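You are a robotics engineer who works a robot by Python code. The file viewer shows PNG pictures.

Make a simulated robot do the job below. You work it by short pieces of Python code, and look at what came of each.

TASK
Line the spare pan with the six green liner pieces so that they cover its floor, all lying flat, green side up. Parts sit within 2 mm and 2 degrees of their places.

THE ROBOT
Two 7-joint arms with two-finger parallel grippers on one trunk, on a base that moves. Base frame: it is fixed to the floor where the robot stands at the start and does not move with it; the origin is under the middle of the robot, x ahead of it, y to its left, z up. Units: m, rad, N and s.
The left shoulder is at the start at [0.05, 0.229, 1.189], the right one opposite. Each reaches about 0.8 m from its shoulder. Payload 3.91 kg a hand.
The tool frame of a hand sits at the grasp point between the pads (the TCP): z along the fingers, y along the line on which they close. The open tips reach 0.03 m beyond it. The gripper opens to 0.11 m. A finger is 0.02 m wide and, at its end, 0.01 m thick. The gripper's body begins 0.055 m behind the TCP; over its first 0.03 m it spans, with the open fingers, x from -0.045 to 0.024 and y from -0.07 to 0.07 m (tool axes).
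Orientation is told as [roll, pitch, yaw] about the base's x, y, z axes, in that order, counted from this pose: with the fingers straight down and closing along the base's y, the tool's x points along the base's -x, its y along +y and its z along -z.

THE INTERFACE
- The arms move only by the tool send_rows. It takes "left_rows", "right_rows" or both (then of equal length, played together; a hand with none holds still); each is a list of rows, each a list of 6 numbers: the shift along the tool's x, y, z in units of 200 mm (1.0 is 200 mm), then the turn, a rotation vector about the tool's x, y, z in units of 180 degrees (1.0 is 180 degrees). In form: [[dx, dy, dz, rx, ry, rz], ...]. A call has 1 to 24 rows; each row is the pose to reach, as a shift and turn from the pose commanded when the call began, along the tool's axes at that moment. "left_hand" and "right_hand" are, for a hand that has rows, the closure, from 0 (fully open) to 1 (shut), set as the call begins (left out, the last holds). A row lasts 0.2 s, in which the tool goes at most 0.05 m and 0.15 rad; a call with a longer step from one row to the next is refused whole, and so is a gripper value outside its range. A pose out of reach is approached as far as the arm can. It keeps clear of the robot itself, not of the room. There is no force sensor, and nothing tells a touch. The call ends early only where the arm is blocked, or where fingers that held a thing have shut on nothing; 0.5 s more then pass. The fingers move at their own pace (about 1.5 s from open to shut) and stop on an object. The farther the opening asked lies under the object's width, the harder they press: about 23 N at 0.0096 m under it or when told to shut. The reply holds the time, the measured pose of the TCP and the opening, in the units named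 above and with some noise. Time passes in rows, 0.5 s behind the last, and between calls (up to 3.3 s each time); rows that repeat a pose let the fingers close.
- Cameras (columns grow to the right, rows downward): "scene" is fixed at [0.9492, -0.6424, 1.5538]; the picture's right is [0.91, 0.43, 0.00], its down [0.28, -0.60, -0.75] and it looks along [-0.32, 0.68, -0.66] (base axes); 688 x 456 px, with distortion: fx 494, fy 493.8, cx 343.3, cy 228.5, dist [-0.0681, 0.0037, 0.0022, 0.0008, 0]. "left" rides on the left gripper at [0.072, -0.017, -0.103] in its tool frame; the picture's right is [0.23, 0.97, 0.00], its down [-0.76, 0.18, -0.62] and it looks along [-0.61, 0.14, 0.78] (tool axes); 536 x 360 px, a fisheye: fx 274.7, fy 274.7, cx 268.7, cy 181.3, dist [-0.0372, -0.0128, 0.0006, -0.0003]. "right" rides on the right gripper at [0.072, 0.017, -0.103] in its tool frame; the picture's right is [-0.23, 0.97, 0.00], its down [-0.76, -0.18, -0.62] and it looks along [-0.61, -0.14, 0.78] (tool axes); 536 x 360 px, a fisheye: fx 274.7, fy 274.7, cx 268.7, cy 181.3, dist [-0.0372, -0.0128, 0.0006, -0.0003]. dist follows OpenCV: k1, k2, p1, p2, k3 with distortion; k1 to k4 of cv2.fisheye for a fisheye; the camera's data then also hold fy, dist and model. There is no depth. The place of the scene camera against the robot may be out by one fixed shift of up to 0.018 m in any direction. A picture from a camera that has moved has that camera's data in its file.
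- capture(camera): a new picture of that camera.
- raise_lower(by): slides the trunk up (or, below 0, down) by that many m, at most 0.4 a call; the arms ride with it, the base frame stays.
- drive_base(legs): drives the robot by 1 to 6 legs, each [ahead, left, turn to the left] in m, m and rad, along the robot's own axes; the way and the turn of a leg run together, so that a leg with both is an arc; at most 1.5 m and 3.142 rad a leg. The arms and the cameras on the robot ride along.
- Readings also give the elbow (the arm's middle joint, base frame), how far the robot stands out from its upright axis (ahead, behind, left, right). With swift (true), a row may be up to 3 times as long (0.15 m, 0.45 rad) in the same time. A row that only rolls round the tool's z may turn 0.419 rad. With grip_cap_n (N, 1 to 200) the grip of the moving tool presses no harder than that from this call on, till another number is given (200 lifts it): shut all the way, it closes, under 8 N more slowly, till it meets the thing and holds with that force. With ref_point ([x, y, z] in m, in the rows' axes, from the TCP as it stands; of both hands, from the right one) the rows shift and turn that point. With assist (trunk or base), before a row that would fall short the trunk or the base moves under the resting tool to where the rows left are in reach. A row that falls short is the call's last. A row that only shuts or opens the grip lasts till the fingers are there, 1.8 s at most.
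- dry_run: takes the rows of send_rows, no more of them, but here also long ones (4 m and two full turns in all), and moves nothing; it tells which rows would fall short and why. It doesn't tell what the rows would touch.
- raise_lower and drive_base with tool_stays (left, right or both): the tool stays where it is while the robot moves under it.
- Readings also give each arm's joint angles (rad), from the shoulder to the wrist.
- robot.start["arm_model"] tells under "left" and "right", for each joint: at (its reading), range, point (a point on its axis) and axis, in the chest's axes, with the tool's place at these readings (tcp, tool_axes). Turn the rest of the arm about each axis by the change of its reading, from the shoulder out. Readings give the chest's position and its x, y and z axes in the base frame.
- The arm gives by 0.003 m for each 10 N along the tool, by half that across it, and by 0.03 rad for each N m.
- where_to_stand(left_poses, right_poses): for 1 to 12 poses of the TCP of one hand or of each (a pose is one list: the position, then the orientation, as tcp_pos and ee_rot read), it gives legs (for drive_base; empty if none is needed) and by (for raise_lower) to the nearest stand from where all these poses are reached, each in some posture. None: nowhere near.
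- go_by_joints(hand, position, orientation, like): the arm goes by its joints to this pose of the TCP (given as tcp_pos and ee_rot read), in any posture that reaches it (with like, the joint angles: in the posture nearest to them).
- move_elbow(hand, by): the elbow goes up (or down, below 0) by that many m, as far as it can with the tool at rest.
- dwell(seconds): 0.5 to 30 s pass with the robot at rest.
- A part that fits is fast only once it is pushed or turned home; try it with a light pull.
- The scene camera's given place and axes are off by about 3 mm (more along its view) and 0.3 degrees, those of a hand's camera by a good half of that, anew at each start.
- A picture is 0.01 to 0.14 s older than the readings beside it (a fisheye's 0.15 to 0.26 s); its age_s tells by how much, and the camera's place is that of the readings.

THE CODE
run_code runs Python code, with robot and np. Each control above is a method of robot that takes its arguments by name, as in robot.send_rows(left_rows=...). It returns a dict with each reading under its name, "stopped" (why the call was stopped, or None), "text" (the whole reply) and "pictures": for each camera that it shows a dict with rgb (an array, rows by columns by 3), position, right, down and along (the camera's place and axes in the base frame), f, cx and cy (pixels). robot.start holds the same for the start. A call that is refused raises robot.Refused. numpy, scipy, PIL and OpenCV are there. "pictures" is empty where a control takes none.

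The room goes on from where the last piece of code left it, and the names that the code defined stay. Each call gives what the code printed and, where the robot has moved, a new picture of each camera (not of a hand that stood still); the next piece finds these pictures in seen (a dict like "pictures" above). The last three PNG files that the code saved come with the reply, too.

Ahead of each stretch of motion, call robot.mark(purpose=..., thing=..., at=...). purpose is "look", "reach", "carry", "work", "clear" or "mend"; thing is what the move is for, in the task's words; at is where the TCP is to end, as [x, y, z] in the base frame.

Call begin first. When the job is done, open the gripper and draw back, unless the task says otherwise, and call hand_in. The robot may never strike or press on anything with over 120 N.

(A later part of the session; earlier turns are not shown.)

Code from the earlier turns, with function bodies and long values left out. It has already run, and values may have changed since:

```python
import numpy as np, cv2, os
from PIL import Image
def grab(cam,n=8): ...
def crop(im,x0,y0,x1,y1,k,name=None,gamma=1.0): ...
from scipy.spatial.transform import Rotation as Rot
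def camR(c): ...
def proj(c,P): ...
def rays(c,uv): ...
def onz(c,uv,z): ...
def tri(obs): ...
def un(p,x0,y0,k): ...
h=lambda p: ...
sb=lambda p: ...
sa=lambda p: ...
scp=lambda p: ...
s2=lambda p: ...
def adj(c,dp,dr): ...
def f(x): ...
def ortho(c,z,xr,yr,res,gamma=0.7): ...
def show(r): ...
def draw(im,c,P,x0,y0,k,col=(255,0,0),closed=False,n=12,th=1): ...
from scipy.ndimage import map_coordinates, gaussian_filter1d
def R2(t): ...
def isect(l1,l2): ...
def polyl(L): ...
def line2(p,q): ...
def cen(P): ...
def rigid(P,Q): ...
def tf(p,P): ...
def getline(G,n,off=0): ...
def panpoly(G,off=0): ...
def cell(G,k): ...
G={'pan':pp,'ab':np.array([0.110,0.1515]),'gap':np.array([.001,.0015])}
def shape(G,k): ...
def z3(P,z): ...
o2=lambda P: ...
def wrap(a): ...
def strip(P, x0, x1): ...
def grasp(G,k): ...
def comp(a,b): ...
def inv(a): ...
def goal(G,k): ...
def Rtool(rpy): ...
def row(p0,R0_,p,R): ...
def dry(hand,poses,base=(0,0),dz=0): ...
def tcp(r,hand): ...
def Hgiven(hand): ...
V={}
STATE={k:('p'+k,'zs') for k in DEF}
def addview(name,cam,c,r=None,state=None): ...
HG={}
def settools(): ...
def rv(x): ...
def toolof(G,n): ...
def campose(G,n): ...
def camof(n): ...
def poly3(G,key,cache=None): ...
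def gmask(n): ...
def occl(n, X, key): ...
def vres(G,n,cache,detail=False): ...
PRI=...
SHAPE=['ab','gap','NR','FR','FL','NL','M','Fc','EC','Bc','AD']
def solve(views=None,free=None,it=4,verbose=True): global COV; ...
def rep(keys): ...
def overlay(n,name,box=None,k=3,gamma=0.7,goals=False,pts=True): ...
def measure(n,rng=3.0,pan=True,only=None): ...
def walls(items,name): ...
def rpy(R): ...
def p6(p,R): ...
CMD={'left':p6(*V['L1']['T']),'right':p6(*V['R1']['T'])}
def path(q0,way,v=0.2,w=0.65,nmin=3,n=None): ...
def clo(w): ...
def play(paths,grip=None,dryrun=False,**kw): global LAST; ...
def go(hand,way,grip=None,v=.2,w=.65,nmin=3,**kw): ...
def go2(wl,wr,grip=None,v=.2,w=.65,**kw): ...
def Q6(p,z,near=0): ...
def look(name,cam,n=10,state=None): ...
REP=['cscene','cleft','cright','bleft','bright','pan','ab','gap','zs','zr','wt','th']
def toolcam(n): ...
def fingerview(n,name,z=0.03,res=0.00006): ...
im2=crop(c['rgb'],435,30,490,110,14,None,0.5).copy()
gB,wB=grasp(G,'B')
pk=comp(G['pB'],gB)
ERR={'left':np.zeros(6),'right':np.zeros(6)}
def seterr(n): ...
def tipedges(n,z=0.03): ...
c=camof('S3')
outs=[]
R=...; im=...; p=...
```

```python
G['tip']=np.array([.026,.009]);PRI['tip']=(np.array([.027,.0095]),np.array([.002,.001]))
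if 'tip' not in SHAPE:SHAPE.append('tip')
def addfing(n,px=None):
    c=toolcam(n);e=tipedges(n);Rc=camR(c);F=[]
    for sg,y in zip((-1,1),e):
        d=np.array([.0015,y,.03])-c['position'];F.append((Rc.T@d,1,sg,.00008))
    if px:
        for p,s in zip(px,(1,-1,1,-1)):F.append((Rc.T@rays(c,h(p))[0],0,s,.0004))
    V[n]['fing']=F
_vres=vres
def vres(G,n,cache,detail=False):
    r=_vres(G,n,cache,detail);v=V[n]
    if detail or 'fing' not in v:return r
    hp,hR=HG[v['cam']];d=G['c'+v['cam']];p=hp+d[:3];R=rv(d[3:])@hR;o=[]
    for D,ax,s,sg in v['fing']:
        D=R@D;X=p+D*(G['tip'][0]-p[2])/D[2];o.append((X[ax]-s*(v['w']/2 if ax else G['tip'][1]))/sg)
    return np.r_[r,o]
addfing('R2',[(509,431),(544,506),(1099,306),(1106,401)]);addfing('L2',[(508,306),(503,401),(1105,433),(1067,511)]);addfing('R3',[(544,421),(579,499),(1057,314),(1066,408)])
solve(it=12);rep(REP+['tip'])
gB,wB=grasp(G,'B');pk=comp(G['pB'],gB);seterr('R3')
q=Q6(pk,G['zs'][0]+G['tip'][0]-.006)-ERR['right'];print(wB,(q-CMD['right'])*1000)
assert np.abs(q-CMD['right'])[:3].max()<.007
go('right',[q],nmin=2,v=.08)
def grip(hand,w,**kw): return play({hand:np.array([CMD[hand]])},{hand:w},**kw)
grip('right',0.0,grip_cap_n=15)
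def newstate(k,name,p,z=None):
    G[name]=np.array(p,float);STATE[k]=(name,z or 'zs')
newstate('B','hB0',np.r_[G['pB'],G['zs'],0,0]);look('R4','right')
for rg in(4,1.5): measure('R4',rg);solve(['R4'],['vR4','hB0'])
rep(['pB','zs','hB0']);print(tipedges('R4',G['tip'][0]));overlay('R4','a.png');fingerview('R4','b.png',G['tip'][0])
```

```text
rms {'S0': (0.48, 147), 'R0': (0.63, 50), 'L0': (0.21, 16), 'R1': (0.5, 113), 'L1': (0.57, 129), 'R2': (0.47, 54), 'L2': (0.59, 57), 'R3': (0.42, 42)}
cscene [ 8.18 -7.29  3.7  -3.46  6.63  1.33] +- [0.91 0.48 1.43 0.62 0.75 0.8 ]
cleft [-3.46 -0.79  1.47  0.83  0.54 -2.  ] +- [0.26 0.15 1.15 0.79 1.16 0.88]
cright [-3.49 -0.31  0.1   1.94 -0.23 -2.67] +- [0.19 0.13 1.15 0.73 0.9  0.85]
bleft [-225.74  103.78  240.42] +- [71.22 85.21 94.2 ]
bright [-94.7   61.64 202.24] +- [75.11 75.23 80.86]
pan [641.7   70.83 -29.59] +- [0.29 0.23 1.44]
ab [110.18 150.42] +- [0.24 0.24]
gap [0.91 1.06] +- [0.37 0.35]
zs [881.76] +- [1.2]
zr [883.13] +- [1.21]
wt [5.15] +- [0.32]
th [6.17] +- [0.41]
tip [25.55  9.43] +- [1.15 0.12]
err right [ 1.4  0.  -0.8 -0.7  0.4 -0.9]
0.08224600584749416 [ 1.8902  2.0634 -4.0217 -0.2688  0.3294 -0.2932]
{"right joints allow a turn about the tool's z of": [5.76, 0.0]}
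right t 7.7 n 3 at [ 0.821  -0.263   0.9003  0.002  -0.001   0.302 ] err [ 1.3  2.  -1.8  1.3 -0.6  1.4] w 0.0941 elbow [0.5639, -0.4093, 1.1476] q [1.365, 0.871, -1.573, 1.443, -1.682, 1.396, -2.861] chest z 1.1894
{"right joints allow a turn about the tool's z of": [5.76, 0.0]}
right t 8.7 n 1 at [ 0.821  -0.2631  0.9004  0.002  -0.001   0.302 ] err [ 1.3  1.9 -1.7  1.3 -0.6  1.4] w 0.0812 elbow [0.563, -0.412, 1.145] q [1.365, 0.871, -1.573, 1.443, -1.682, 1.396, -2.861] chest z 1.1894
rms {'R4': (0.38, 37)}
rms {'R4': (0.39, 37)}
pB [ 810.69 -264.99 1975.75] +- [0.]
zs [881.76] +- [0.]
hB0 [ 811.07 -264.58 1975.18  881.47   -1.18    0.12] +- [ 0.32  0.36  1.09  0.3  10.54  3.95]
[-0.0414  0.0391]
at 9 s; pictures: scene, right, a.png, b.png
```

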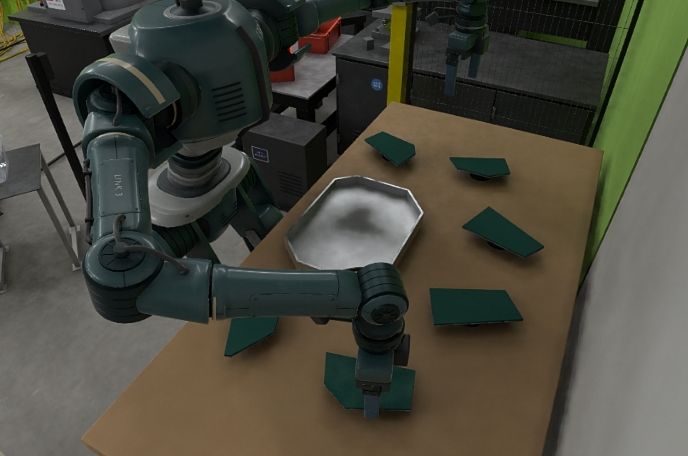

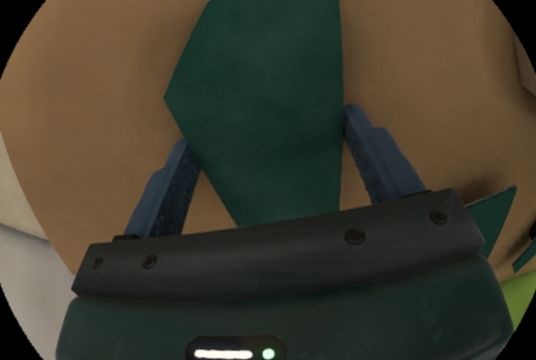

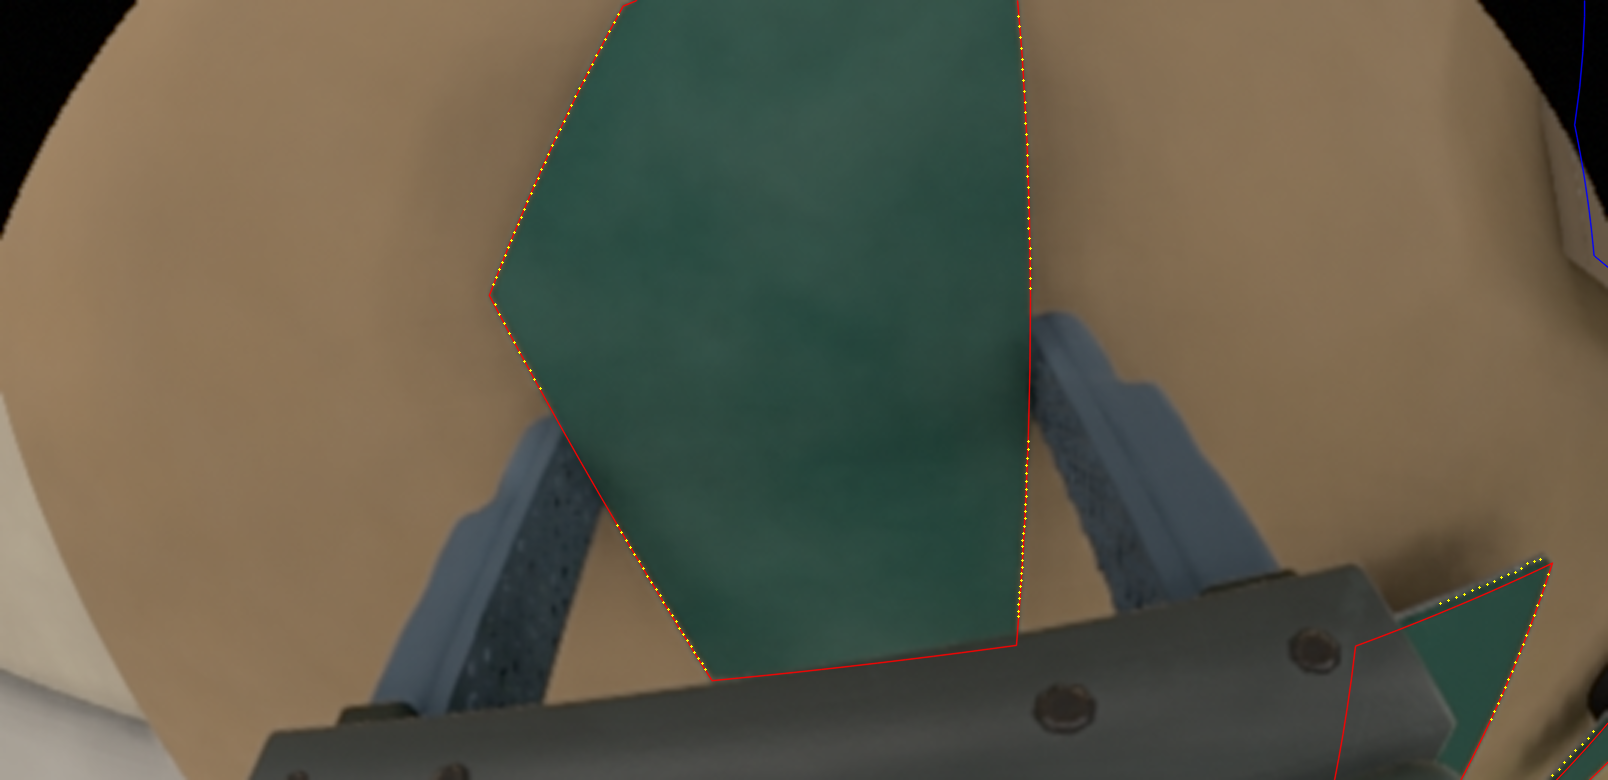

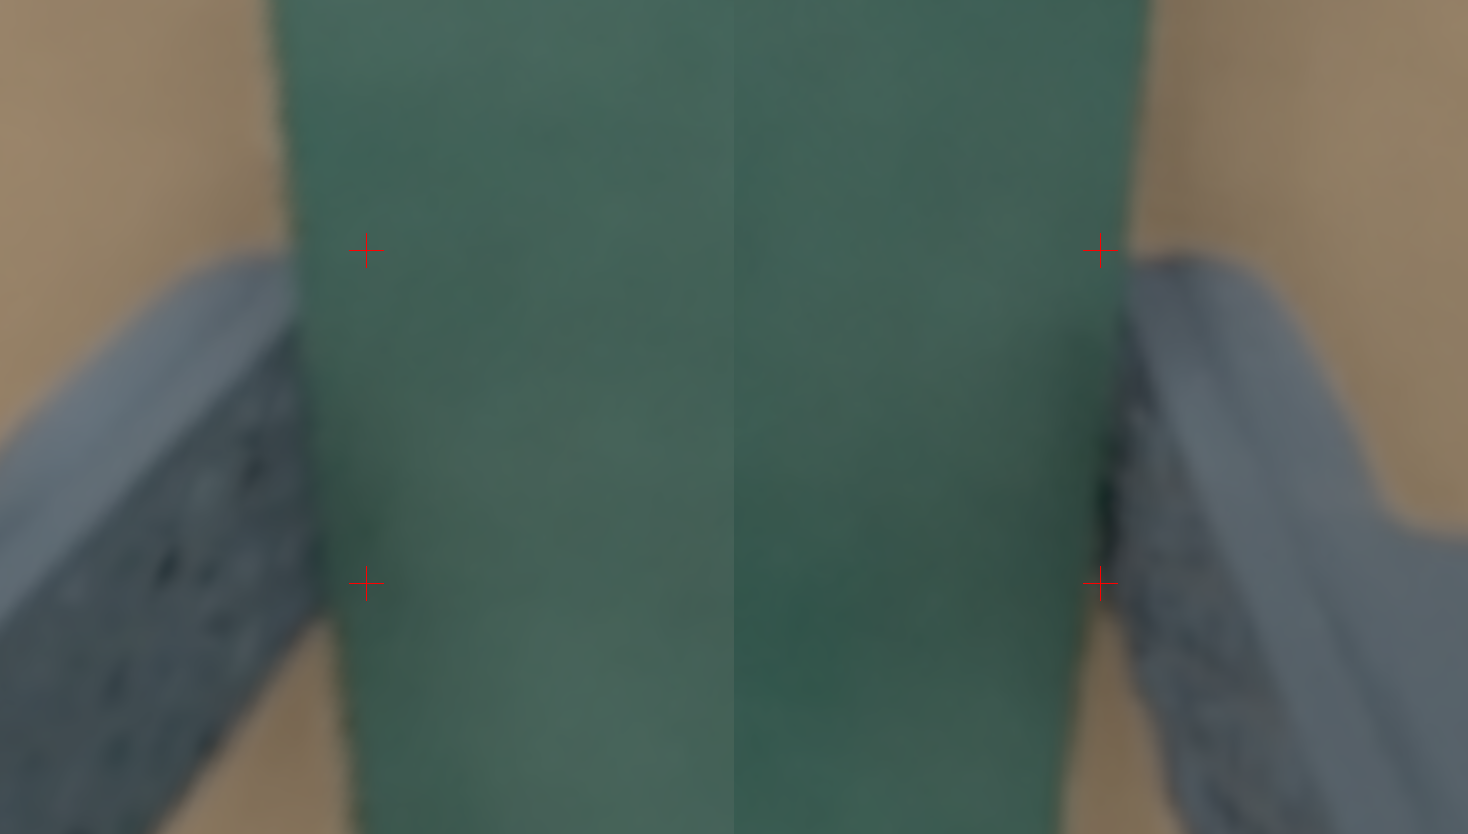

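```python
def sep(P,Q):
    best=-1
    for A,B in((P,Q),(Q,P)):
        E=np.roll(A,-1,0)-A;N=np.c_[E[:,1],-E[:,0]]/np.linalg.norm(E,axis=1)[:,None]
        best=max(best,((B[:,None]-A[None])*N).sum(2).min(0).max())
    return best
def wallgap(Q,each=False):
    A=tf(G['pan'],panpoly(G));E=np.roll(A,-1,0)-A;N=np.c_[E[:,1],-E[:,0]]/np.linalg.norm(E,axis=1)[:,None]
    d=-((Q[:,None]-A[None])*N).sum(2).max(0);return d if each else d.min()
def fingers(t,w): return [tf(t,np.array([[-.0105,a],[.0105,a],[.0105,b],[-.0105,b]])) for a,b in((w/2,w/2+.0105),(-w/2-.0105,-w/2))]
PLACED=[]
def cur(k): return G[STATE[k][0]][:3]
def setdown(k,g,w,mf=.003,mp=.003):
    others=[tf(cur(j),shape(G,j)) for j in PLACED];best=None
    for dx in np.arange(-.035,.0351,.001):
        for dy in np.arange(-.035,.0351,.001):
            d=np.hypot(dx,dy)
            if best and d>=best[0]:continue
            p=goal(G,k)+[dx,dy,0];P=tf(p,shape(G,k))
            if min([wallgap(P)]+[sep(P,O) for O in others])<mp:continue
            if min(min([wallgap(F)]+[sep(F,O) for O in others]) for F in fingers(comp(p,g),w))<mf:continue
            best=(d,np.array([dx,dy,0]))
    return best[1]
def tool2(n):
    q=p6(*toolof(G,n));return q[[0,1,5]]
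g=comp(inv(G['hB0'][:3]),tool2('R4'));OFF=setdown('B',g,0.088);print(g,gB,OFF)
pl=comp(goal(G,'B')+OFF,g);zh=G['zr'][0]+G['tip'][0]+.015
c0=CMD['right'].copy();way=[c0+[0,0,.075,0,0,0],Q6(pl,zh+.05,-1.7),Q6(pl,zh,-1.7)]
go('right',way,dryrun=True)
robot.mark(purpose='carry',thing='green liner piece (near left corner)',at=[pl[0],pl[1],0.89])
go('right',way)
def held(k,name,nprev,nnew):
    p0,Ra=toolof(G,nprev);p1,Rb=toolof(G,nnew);q=G[V[nprev]['state'][k][0]]
    D=Rb@Ra.T;c=D@(np.array([q[0],q[1],q[3]])-p0)+p1
    newstate(k,name,[c[0],c[1],wrap(q[2]+np.arctan2(D[1,0],D[0,0])),c[2],0,0]);V[nnew]['state']=dict(STATE)
    PRI[name]=(G[name].copy(),np.array([.01,.01,.05,.002,.01,.01]))
look('R5','right');held('B','hB1','R4','R5');print(G['hB1'])
for rg in(4,1.5): measure('R5',rg);solve(['R5'],['vR5','hB1'])
rep(['hB1','vR5']);overlay('R5','a.png')
```

```text
[-0.0036 -0.0096 -1.6744] [-0.0041 -0.0096 -1.6761] [ 0.017 -0.003  0.   ]
19 every row is in reach
{"right joints allow a turn about the tool's z of": [2.793, -3.316]}
right t 12.9 n 19 at [ 0.5922  0.1433  0.9236 -0.001   0.     -1.701 ] err [ 0.2  0.4 -0.1 -1.   0.   3. ] w 0.0812 elbow [0.6526, -0.1519, 1.1194] q [1.344, -0.047, -1.637, 1.787, -1.805, 1.567, 0.403] chest z 1.1907
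[ 0.5958  0.1529 -0.0274  0.9051  0.      0.    ]
rms {'R5': (1.34, 90)}
rms {'R5': (1.27, 93)}
hB1 [598.1  152.16 -24.09 906.87   0.03   0.16] +- [0.15 0.14 1.02 0.17 2.78 8.17]
vR5 [ 2.34 -0.74  1.84 -1.51 -3.07  3.72] +- [0.1  0.09 0.11 0.74 0.75 0.71]
at 13 s; pictures: scene, right, a.png
```

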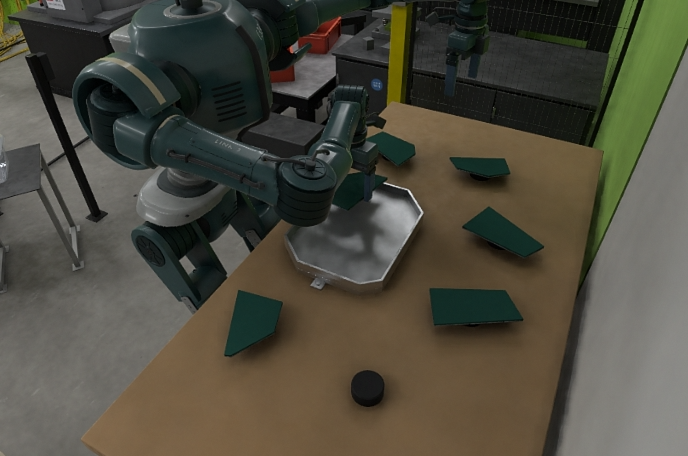

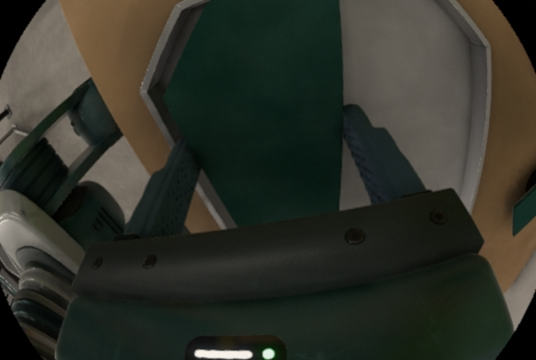

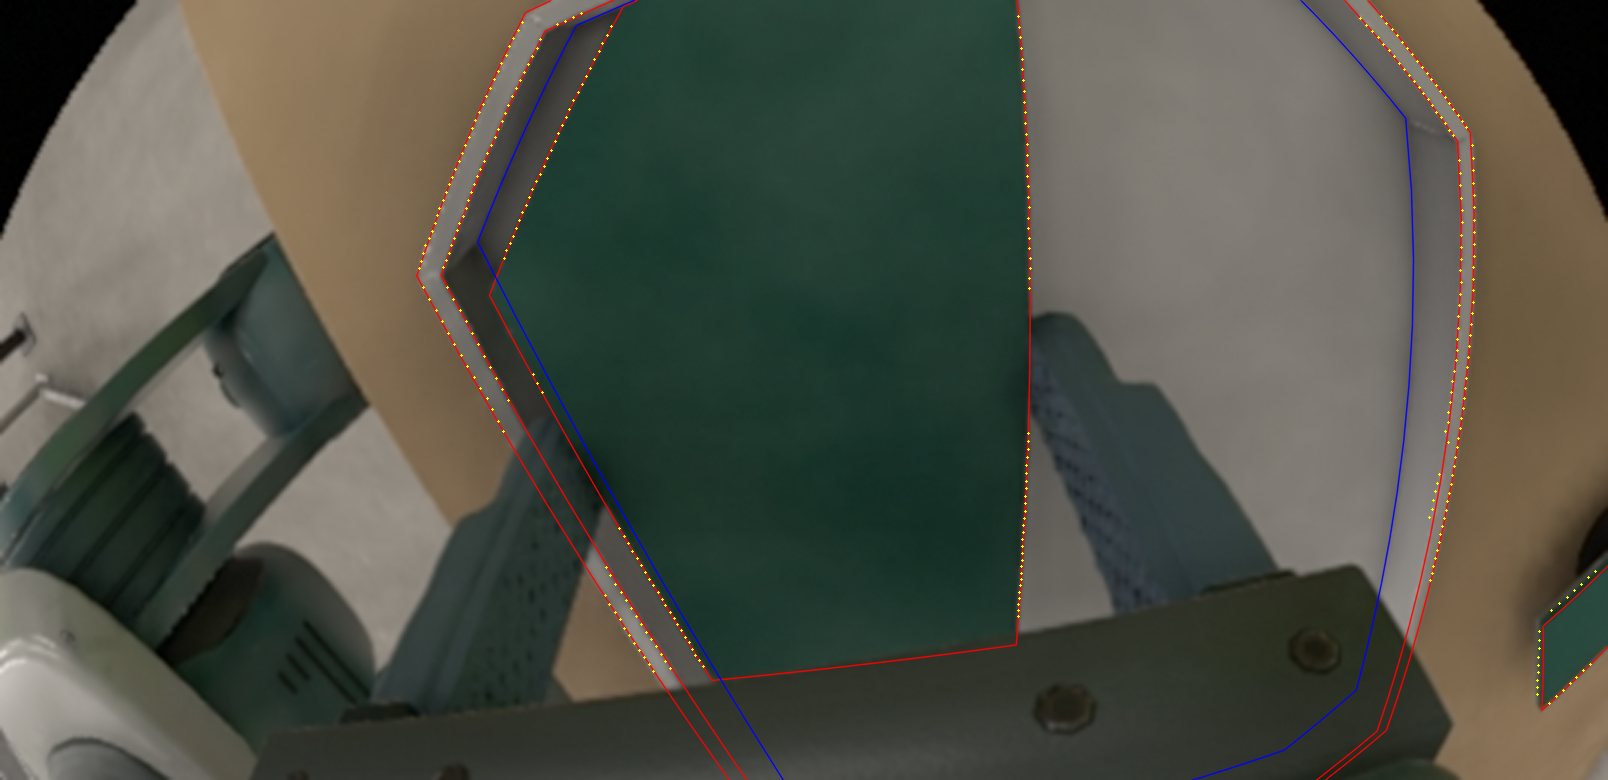

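```python
def solve(views=None,free=None,it=4,verbose=True):
    global COV
    views=views or list(V)
    dep={n:set(SHAPE+['th','c'+V[n]['cam'],'b'+V[n]['cam'],'v'+n]+[x for o in V[n]['obs'] for x in (o['key'][1:] if len(o['key'])>1 else ('pan','zr','wt','zf'))]) for n in views}
    if free is None: free=[k for k in G if any(k in d for d in dep.values()) and k!='zf']
    idx={};N=0
    for k in free: idx[k]=slice(N,N+len(G[k]));N+=len(G[k])
    for _ in range(it):
        cache={};r0={n:vres(G,n,cache) for n in views};J={n:np.zeros((len(r0[n]),N)) for n in views}
        for k in free:
            for j in range(len(G[k])):
                G[k][j]+=1e-6;ca=cache if k[0] in 'cvb' else {}
                for n in views:
                    if k in dep[n]:J[n][:,idx[k].start+j]=(vres(G,n,ca)-r0[n])/1e-6
                G[k][j]-=1e-6
        r=np.concatenate([r0[n] for n in views]);Jm=np.vstack([J[n] for n in views]);w=1/(1+(r/2)**2)
        A=Jm.T@(Jm*w[:,None]);b=-Jm.T@(r*w)
        for k in free:
            if k in PRI:mu,sg=PRI[k]
            elif k[0]=='v':mu,sg=np.zeros(6),np.r_[[.0012]*3,[.002]*3]
            else:mu,sg=G[k],np.full(len(G[k]),0.01)
            A[idx[k],idx[k]]+=np.diag(1/sg**2);b[idx[k]]+=(mu-G[k])/sg**2
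        dx=np.linalg.solve(A,b)
        for k in free:G[k]=G[k]+dx[idx[k]]
    sd=np.sqrt(np.diag(np.linalg.inv(A)));COV={k:sd[idx[k]] for k in free}
    if verbose:print('rms',{n:(round(float(np.median(np.abs(r0[n]))*1.48),2),len(r0[n])) for n in views if len(r0[n])})
del PRI['hB1']
solve(it=8);measure('R5',1.5);solve(it=6);rep(REP+['tip','hB1'])
for n,v in V.items():
    if v['cam']=='scene':continue
    hp,hR=HG[v['cam']];Rr=camR(v['c'])@hR.T;t=p6(*toolof(G,n))
    print(n,'vis-read',((t-p6(*v['read']))*1000).round(1),'vis-cam',((t-p6(v['c']['position']-Rr@hp,Rr))*1000).round(1))
for d in vres(G,'R5',{},True):print(d[:3],d[3].round(2))
G['zf'][0]=G['zr'][0]-.0195
walls([('R5','NL'),('R5','far'),('R5','FL'),('R5','near')],'b.png')
```

```text
rms {'S0': (0.45, 147), 'R0': (0.55, 50), 'L0': (0.23, 16), 'R1': (0.53, 113), 'L1': (0.55, 129), 'R2': (0.48, 54), 'L2': (0.48, 57), 'R3': (0.38, 42), 'R4': (0.31, 37), 'R5': (0.36, 93)}
rms {'S0': (0.45, 147), 'R0': (0.55, 50), 'L0': (0.23, 16), 'R1': (0.53, 113), 'L1': (0.54, 129), 'R2': (0.48, 54), 'L2': (0.48, 57), 'R3': (0.38, 42), 'R4': (0.31, 37), 'R5': (0.38, 93)}
cscene [ 7.36 -6.93  3.02 -3.12  6.85  0.73] +- [1.21 1.   1.57 0.7  0.77 1.15]
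cleft [-3.61 -0.72  1.34  0.88  0.62 -1.34] +- [0.3  0.23 1.13 1.24 1.59 1.37]
cright [-3.25 -0.17  0.44  0.98 -1.12 -3.24] +- [0.21 0.19 1.12 1.06 1.13 1.23]
bleft [-168.67   92.94  396.15] +- [74.62 86.64 52.33]
bright [-86.13  99.77 281.06] +- [80.3  77.29 63.62]
pan [641.32  71.   -31.77] +- [0.47 0.46 1.47]
ab [110.51 150.75] +- [0.22 0.26]
gap [1.24 1.27] +- [0.31 0.35]
zs [881.87] +- [1.25]
zr [883.06] +- [1.26]
wt [4.58] +- [0.13]
th [6.02] +- [0.4]
tip [25.33  9.43] +- [1.12 0.12]
hB1 [597.94 152.58 -22.91 906.96  -1.25   0.15] +- [0.57 0.52 1.8  1.29 3.17 8.48]
R0 vis-read [ 1.2  1.1 -0.9  0.8 -1.5  1.8] vis-cam [ 0.5  1.  -0.4 -1.1 -0.9 -0.7]
L0 vis-read [-0.3  1.   0.3  0.5 -0.6  1.3] vis-cam [ 0.1  0.2  0.2  0.7  0.4 -0.4]
R1 vis-read [-1.   0.2 -0.5  1.9 -0.5  1.7] vis-cam [-1.5  0.2 -0.2 -0.9  2.  -0.8]
L1 vis-read [-0.8  0.   0.7  0.7 -1.2 -0.6] vis-cam [-1.4  0.3  0.8 -0.5 -0.2 -0.3]
R2 vis-read [-0.1  0.2 -1.3 -2.6  2.4 -2.1] vis-cam [ 0.1  0.6 -0.2  0.2  1.  -2. ]
L2 vis-read [-0.3 -0.5 -0.3 -1.3  2.5 -0.1] vis-cam [-0.  -0.  -0.3 -0.2  0.5  1.3]
R3 vis-read [-0.7 -0.1 -0.2 -2.5  0.8 -2.8] vis-cam [ 0.6 -1.2  0.2 -0.7 -0.2 -0.4]
R4 vis-read [ 0.1 -1.4 -0.2 -0.4  0.3 -1.3] vis-cam [-0.3 -0.6 -1.8  1.1 -0.3  0. ]
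R5 vis-read [ 1.6 -0.3  2.4  3.  -1.5  3.8] vis-cam [ 2.  -0.5  1.7  1.7 -1.7  5. ]
('B', 1, 0) [ 0.13 -0.   -0.02 -0.12 -0.19 -0.    0.12  0.05]
('B', 2, 0) [-0.02  0.04  0.04 -0.01 -0.   -0.03 -0.04  0.03]
('B', 4, 0) [-0.03 -0.03  0.08 -0.   -0.01  0.02  0.01 -0.03]
('C', 0, 0.5) [-0.17  0.21  0.28]
('C', 1, 0) [-0.01 -0.06]
('C', 3, 0.5) [-0.16 -0.06]
('rimo', 0, 0) [-0.03 -0.07 -0.33 -0.49 -0.25 -0.12  0.09 -0.08]
('rimo', 4, 0) [-0.04 -0.    0.03  0.01  0.    0.01 -0.03 -0.  ]
('rimo', 5, 0) [-0.   -0.   -0.02 -0.1  -0.02 -0.01]
('rimo', 7, 0) [-0.04 -0.06 -0.03  0.02  0.01  0.14  0.07  0.32]
('rimi', 0, 0) [-0.04 -0.13  0.1   0.33  0.39  0.33  0.31  0.19]
('rimi', 4, 0) [-0.8  -0.37 -0.35  0.09 -0.03  0.12  0.23  0.11]
('rimi', 5, 0) [-0.06  0.2   0.29  0.21  0.18 -0.13]
('rimi', 6, 0) [-0.05 -0.13]
('rimi', 7, 0) [-0.09  0.11  0.02 -0.02  0.12 -0.17 -0.12 -0.21]
at 13 s; pictures: b.png
```

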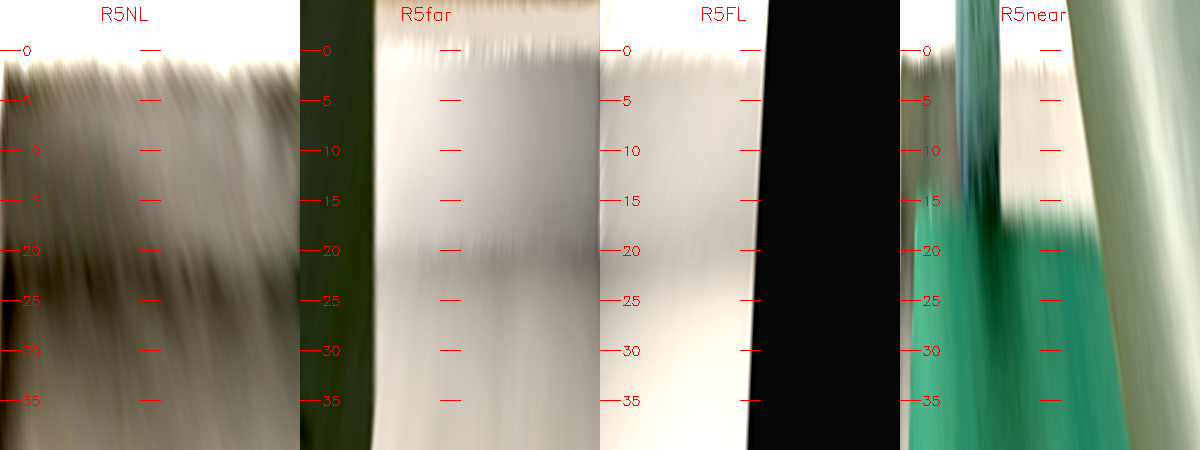

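```python
DEPTH=.0198
def zf(): return G['zr'][0]-DEPTH
G['zf'][0]=zf()
seterr('R5');g=comp(inv(G['hB1'][:3]),tool2('R5'));OFF=setdown('B',g,0.088);print(g,OFF)
pl=comp(goal(G,'B')+OFF,g);dzh=toolof(G,'R5')[0][2]-G['hB1'][3];print('tcp above top',dzh)
zt=max(zf()+G['th'][0]+dzh,zf()+G['tip'][0])+.0007
q=Q6(pl,zt,-1.7)-ERR['right']
go('right',[q+[0,0,.025,0,0,0],q],v=.06)
look('R6','right');held('B','hB2','R5','R6')
def track(n,free,rg=(4,1.5),**kw):
    hd=V[n]['cam'];q=CMD[hd]+ERR[hd];G['v'+n]=np.r_[q[:3]-V[n]['T'][0],Rot.from_matrix(Rtool(q[3:])@V[n]['T'][1].T).as_rotvec()]
    if 'init' in kw:kw['init']()
    for r in rg: measure(n,r);solve([n],['v'+n]+free,verbose=(r==rg[-1]))
    seterr(n)
def dev(k):
    d=cur(k)-goal(G,k);print(k,'off goal: mm',(d[:2]*1000).round(2),'deg',np.degrees(wrap(d[2])).round(2),'top-floor',(poly3(G,(k,)+STATE[k])[:,2].mean()-zf()).round(5)*1000);return d
track('R6',['hB2'],init=lambda:held('B','hB2','R5','R6'));dev('B');rep(['hB2']);overlay('R6','a.png')
if G['hB2'][3]-zf()<.0085:
    grip('right',0.088)
    G['zt']=np.array([zf()+.006]);newstate('B','sB1',G['hB2'][:3],'zt');look('R7','right');track('R7',['sB1','zt']);dev('B');overlay('R7','b.png')
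```

```text
err right [ 1.8  0.1  2.3  2.  -1.5  6.8]
[-0.0039 -0.0097 -1.6743] [ 0.017 -0.003  0.   ]
tcp above top 0.019020567990995274
{"right joints allow a turn about the tool's z of": [2.793, -3.316]}
right t 14.4 n 6 at [ 0.5887  0.1441  0.8921  0.001   0.003  -1.71  ] err [-1.   1.1  5.1  3.   1.5  2.8] w 0.0812 elbow [0.6504, -0.1486, 1.1029] q [1.293, -0.051, -1.698, 1.761, -1.866, 1.513, 0.405] chest z 1.1908
rms {'R6': (0.54, 60)}
err right [0.7 1.7 4.1 2.8 2.6 3.3]
B off goal: mm [16.38 -0.79] deg -0.24 top-floor 9.16
hB2 [595.05 154.88 -35.95 872.33   9.51  13.95] +- [0.22 0.16 1.46 0.21 3.28 8.07]
at 14 s; pictures: scene, right, a.png
```

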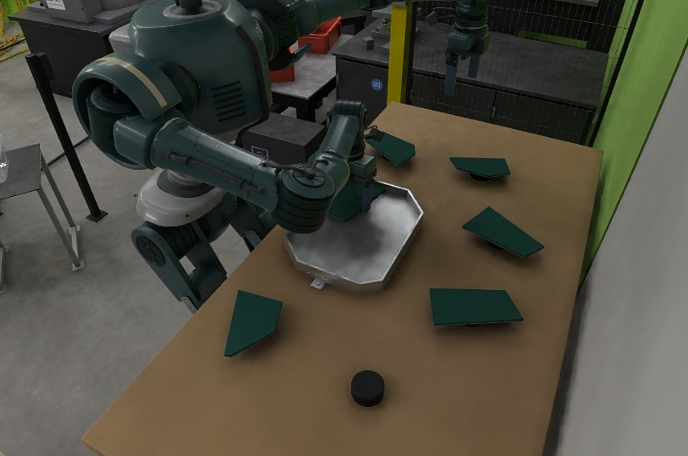

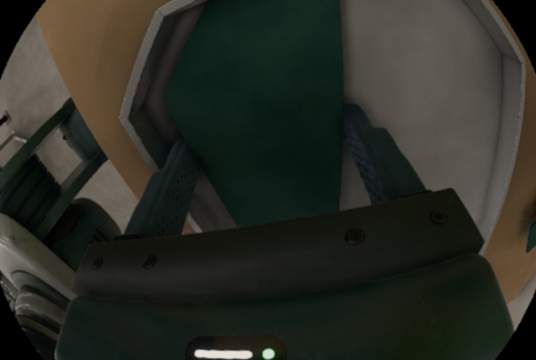

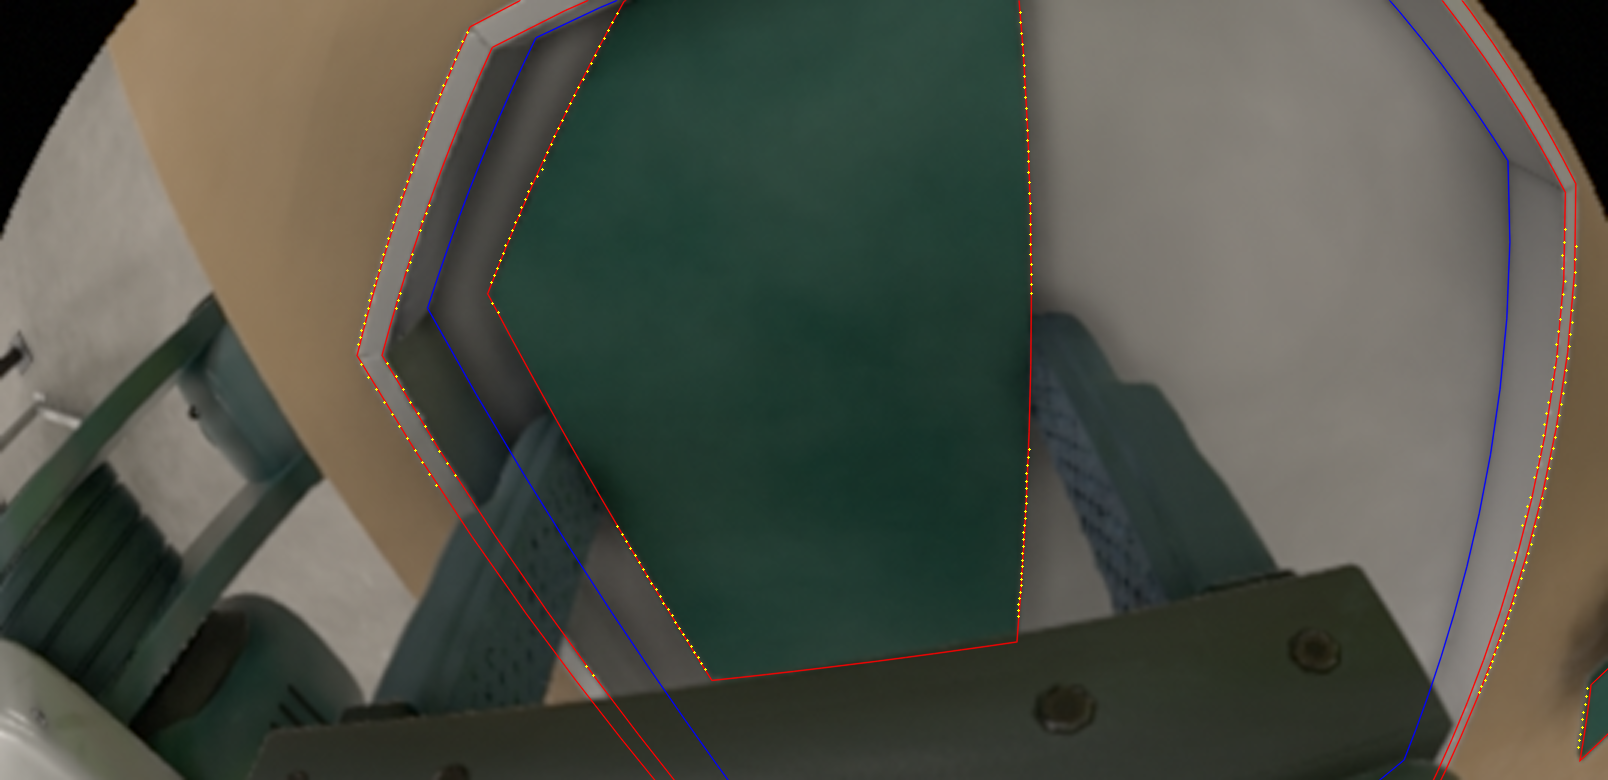

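```python
def cmpv(n):
    v=V[n];hp,hR=HG[v['cam']];Rr=camR(v['c'])@hR.T;t=p6(*toolof(G,n))
    print(n,'vis',t,'read',p6(*v['read']),'cam',p6(v['c']['position']-Rr@hp,Rr))
cmpv('R6');print(CMD['right'])
c=grab('right',20);print(c['position'],V['R6']['c']['position'],np.abs(c['rgb']-V['R6']['c']['rgb']).mean())
V['R6']['c']['rgb']=c['rgb'];measure('R6',2);solve(['R6'],['vR6','hB2']);cmpv('R6');dev('B')
solve(it=5);rep(REP+['tip']);cmpv('R5');cmpv('R6');dev('B')
for a,b in(('R4','hB0'),('R5','hB1'),('R6','hB2')):
    p,R=toolof(G,a);print(((poly3(G,('B',b,'zs'))-p)@R*1000).round(1).tolist())
AM=robot.start['arm_model']
def fk(hand,q):
    m=AM[hand];p=np.array(m['tcp']);R=np.array(m['tool_axes']).T
    for j in range(6,-1,-1):
        a=np.array(m['axis'][j]);Q=rv(a/np.linalg.norm(a)*(q[j]-m['at'][j]));o=np.array(m['point'][j]);p=Q@(p-o)+o;R=Q@R
    return p,R
for q in ([1.438,0.892,-1.552,1.48,-1.646,1.478,-2.852],[1.37,0.881,-1.571,1.454,-1.679,1.403,-2.862],[1.365,0.871,-1.573,1.443,-1.682,1.396,-2.861],[1.344,-0.047,-1.637,1.787,-1.805,1.567,0.403],[1.293,-0.051,-1.698,1.761,-1.866,1.513,0.405]):
    print(p6(*fk('right',q))+[.3033,.0435,1.1895,0,0,0])
crop(c['rgb'],100,80,260,240,7,'a.png',0.45);crop(c['rgb'],320,70,450,200,8,'b.png',0.6)
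crop(grab('scene',6)['rgb'],310,150,410,240,12,'c.png',0.5)
```

```text
R6 vis [ 0.5903  0.1447  0.891   0.0008  0.0041 -1.7095] read [ 0.5887  0.1441  0.8921  0.001   0.003  -1.71  ] cam [ 0.5893  0.1437  0.8916 -0.0001  0.0032 -1.7097]
[ 0.5897  0.143   0.887  -0.002   0.0015 -1.7128]
[0.6164 0.213  0.9952] [0.6164 0.213  0.9952] 1.0078752
rms {'R6': (0.55, 68)}
R6 vis [ 0.5904  0.1448  0.8911  0.0002  0.0038 -1.7097] read [ 0.5887  0.1441  0.8921  0.001   0.003  -1.71  ] cam [ 0.5893  0.1437  0.8916 -0.0001  0.0032 -1.7097]
B off goal: mm [16.46 -0.66] deg -0.25 top-floor 9.2
rms {'S0': (0.45, 147), 'R0': (0.5, 50), 'L0': (0.23, 16), 'R1': (0.52, 113), 'L1': (0.56, 129), 'R2': (0.47, 54), 'L2': (0.49, 57), 'R3': (0.38, 42), 'R4': (0.31, 37), 'R5': (0.34, 93), 'R6': (0.51, 68)}
cscene [ 7.44 -6.92  2.6  -3.25  6.93  1.02] +- [1.19 0.98 1.48 0.69 0.76 1.13]
cleft [-3.61 -0.72  1.9   0.93  0.73 -1.45] +- [0.3  0.22 1.   1.24 1.58 1.37]
cright [-3.18 -0.26  0.93  1.06 -1.06 -3.34] +- [0.2  0.18 0.99 1.03 1.06 1.2 ]
bleft [-172.41   87.67  392.74] +- [74.31 86.5  46.62]
bright [-92.59  99.44 295.52] +- [80.1  77.13 55.82]
pan [641.09  70.85 -31.64] +- [0.44 0.43 1.4 ]
ab [110.5  150.73] +- [0.21 0.24]
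gap [1.21 1.25] +- [0.29 0.34]
zs [881.32] +- [1.06]
zr [882.54] +- [1.06]
wt [4.59] +- [0.09]
th [5.99] +- [0.4]
tip [25.91  9.43] +- [0.99 0.12]
R5 vis [ 0.5935  0.1428  0.9261  0.0021 -0.0017 -1.6971] read [ 0.5922  0.1433  0.9236 -0.001   0.     -1.701 ] cam [ 0.5917  0.1436  0.9244  0.0005  0.0002 -1.7023]
R6 vis [ 0.5902  0.1446  0.8911  0.0002  0.0035 -1.7098] read [ 0.5887  0.1441  0.8921  0.001   0.003  -1.71  ] cam [ 0.5893  0.1437  0.8916 -0.0001  0.0032 -1.7097]
B off goal: mm [16.39 -0.75] deg -0.23 top-floor 9.209999999999999
[[82.0, 48.3, 19.0], [76.0, -8.5, 19.5], [37.6, -44.4, 19.8], [-58.2, -34.3, 19.7], [-62.7, 32.9, 19.2]]
[[82.0, 48.4, 19.3], [76.1, -8.5, 19.6], [37.7, -44.3, 19.7], [-58.2, -34.3, 19.7], [-62.8, 32.9, 19.4]]
[[82.6, 48.8, 19.6], [76.7, -8.1, 18.8], [38.4, -44.0, 18.5], [-57.5, -34.0, 19.0], [-62.1, 33.2, 19.9]]
[ 0.8209 -0.2643  0.943   0.0005 -0.0008  0.301 ]
[ 0.819  -0.2659  0.9046  0.0013  0.0013  0.3024]
[ 0.8209 -0.264   0.9011  0.001   0.0004  0.3012]
[ 0.5925  0.1432  0.9228  0.0014 -0.0003 -1.7025]
[ 0.5889  0.1445  0.8903 -0.0002  0.0035 -1.7087]
at 14 s; pictures: a.png, b.png, c.png
```

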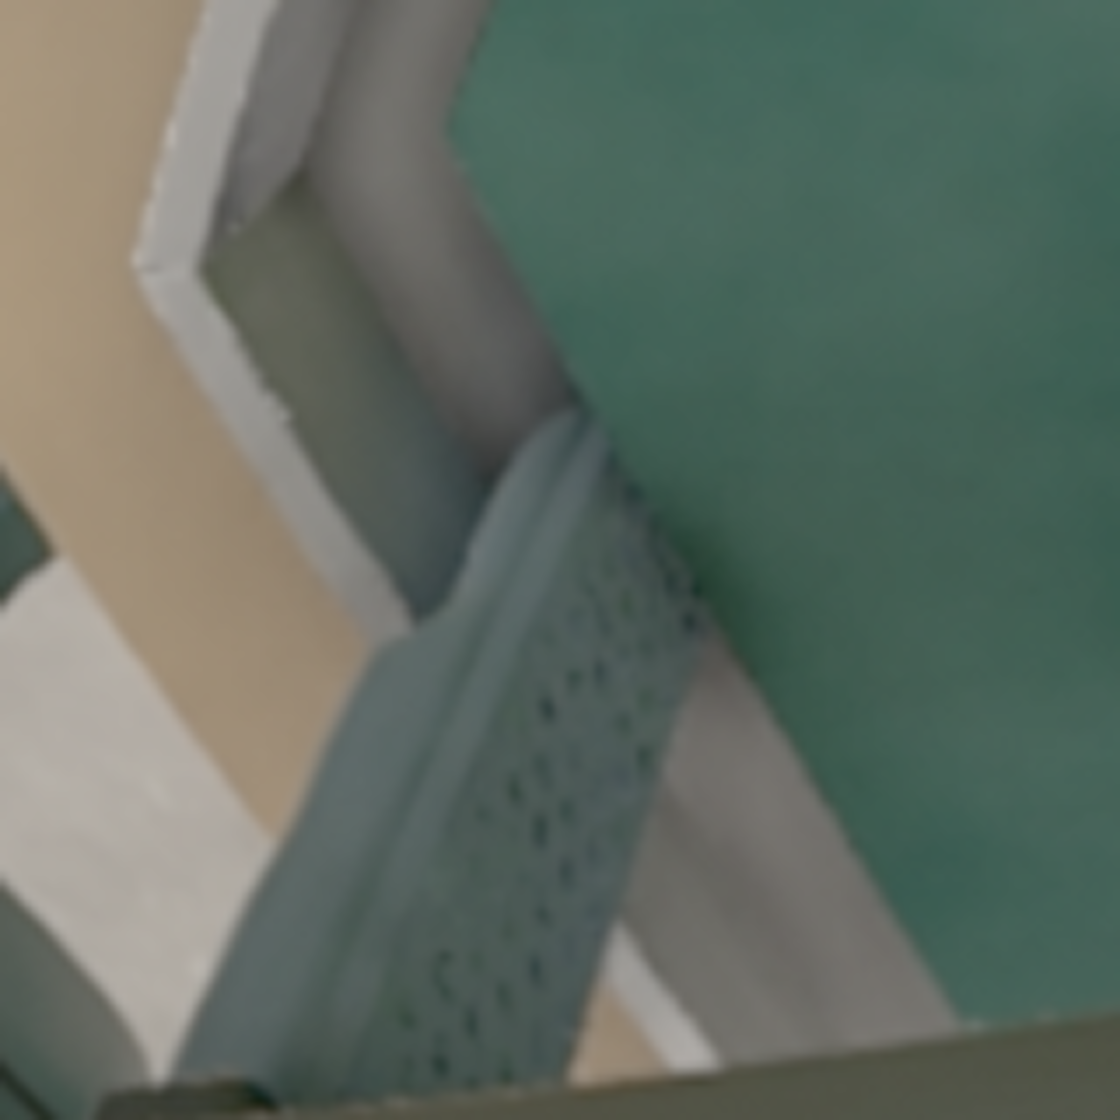

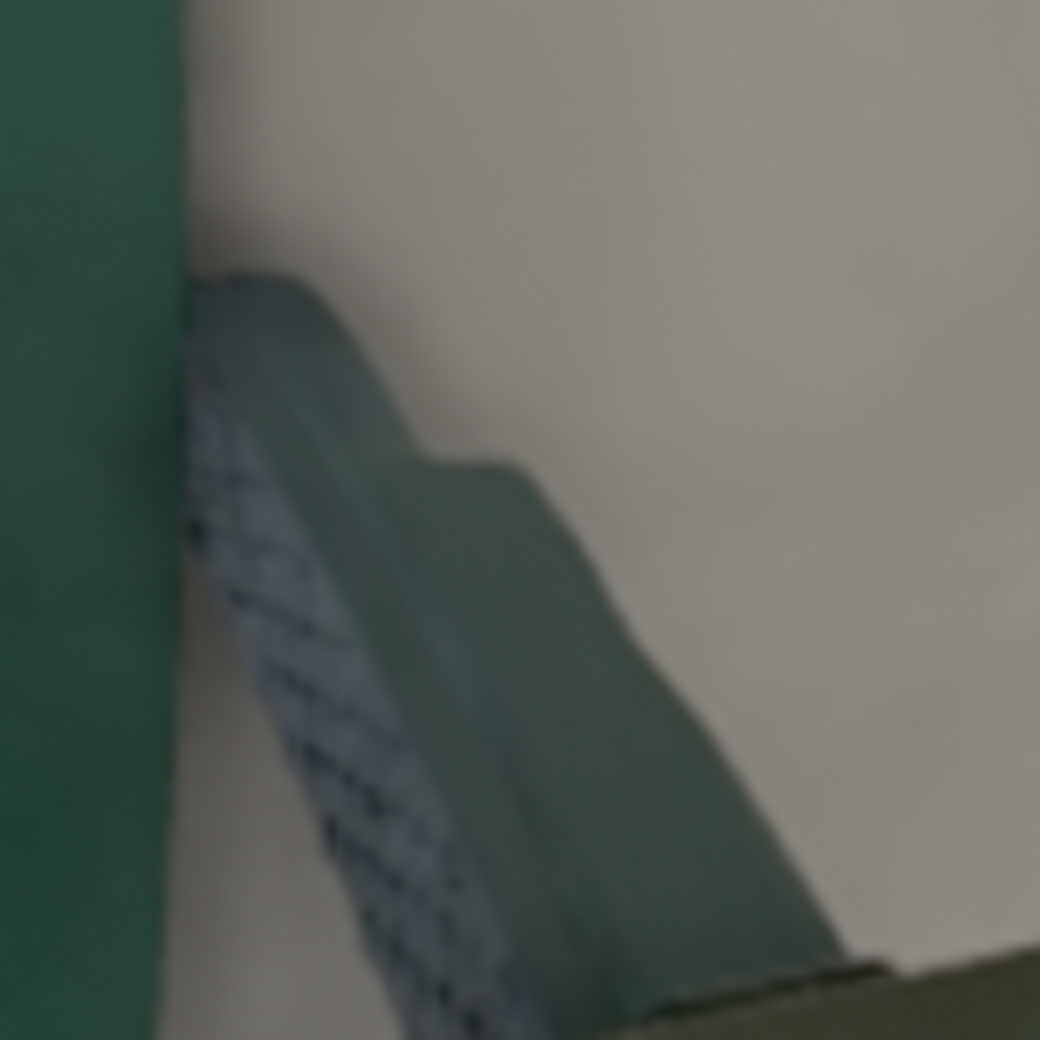

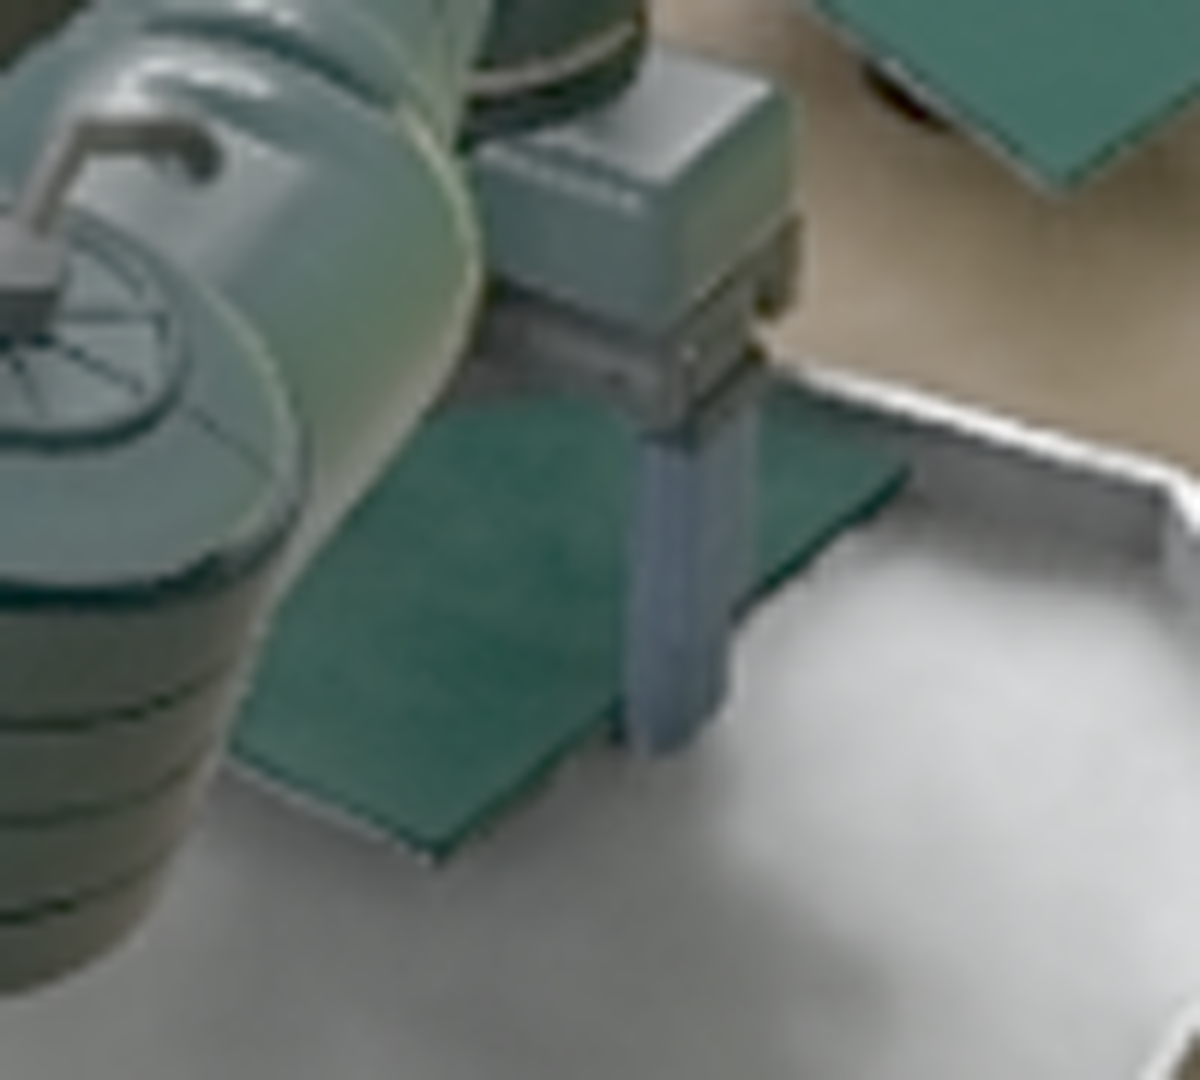

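```python
play({'right':np.array([CMD['right']+[0,0,.004,0,0,0]]*2)},{'right':0.087})
G['zt']=np.array([zf()+.007]);newstate('B','sB1',G['hB2'][:3],'zt');ERR['right'][2]=0
look('R7','right',16);track('R7',['sB1','zt']);dev('B');cmpv('R7');overlay('R7','a.png',gamma=.5)
```

```text
{"right joints allow a turn about the tool's z of": [2.793, -3.316]}
right t 15.4 n 2 at [ 0.5877  0.1441  0.892  -0.001   0.001  -1.71  ] err [-2.   1.1  1.   1.  -0.5  2.8] w 0.0873 elbow [0.6504, -0.1486, 1.1029] q [1.293, -0.051, -1.698, 1.765, -1.864, 1.515, 0.407] chest z 1.1906
rms {'R7': (0.43, 68)}
err right [ 0.1  1.4  0.3  1.4 -0.8  3.2]
B off goal: mm [16.61 -0.98] deg -0.21 top-floor 5.62
R7 vis [ 0.5897  0.1444  0.8913 -0.0006  0.0007 -1.7097] read [ 0.5877  0.1441  0.892  -0.001   0.001  -1.71  ] cam [ 0.5883  0.1431  0.8912 -0.0006  0.0031 -1.7104]
at 15 s; pictures: scene, right, a.png
```

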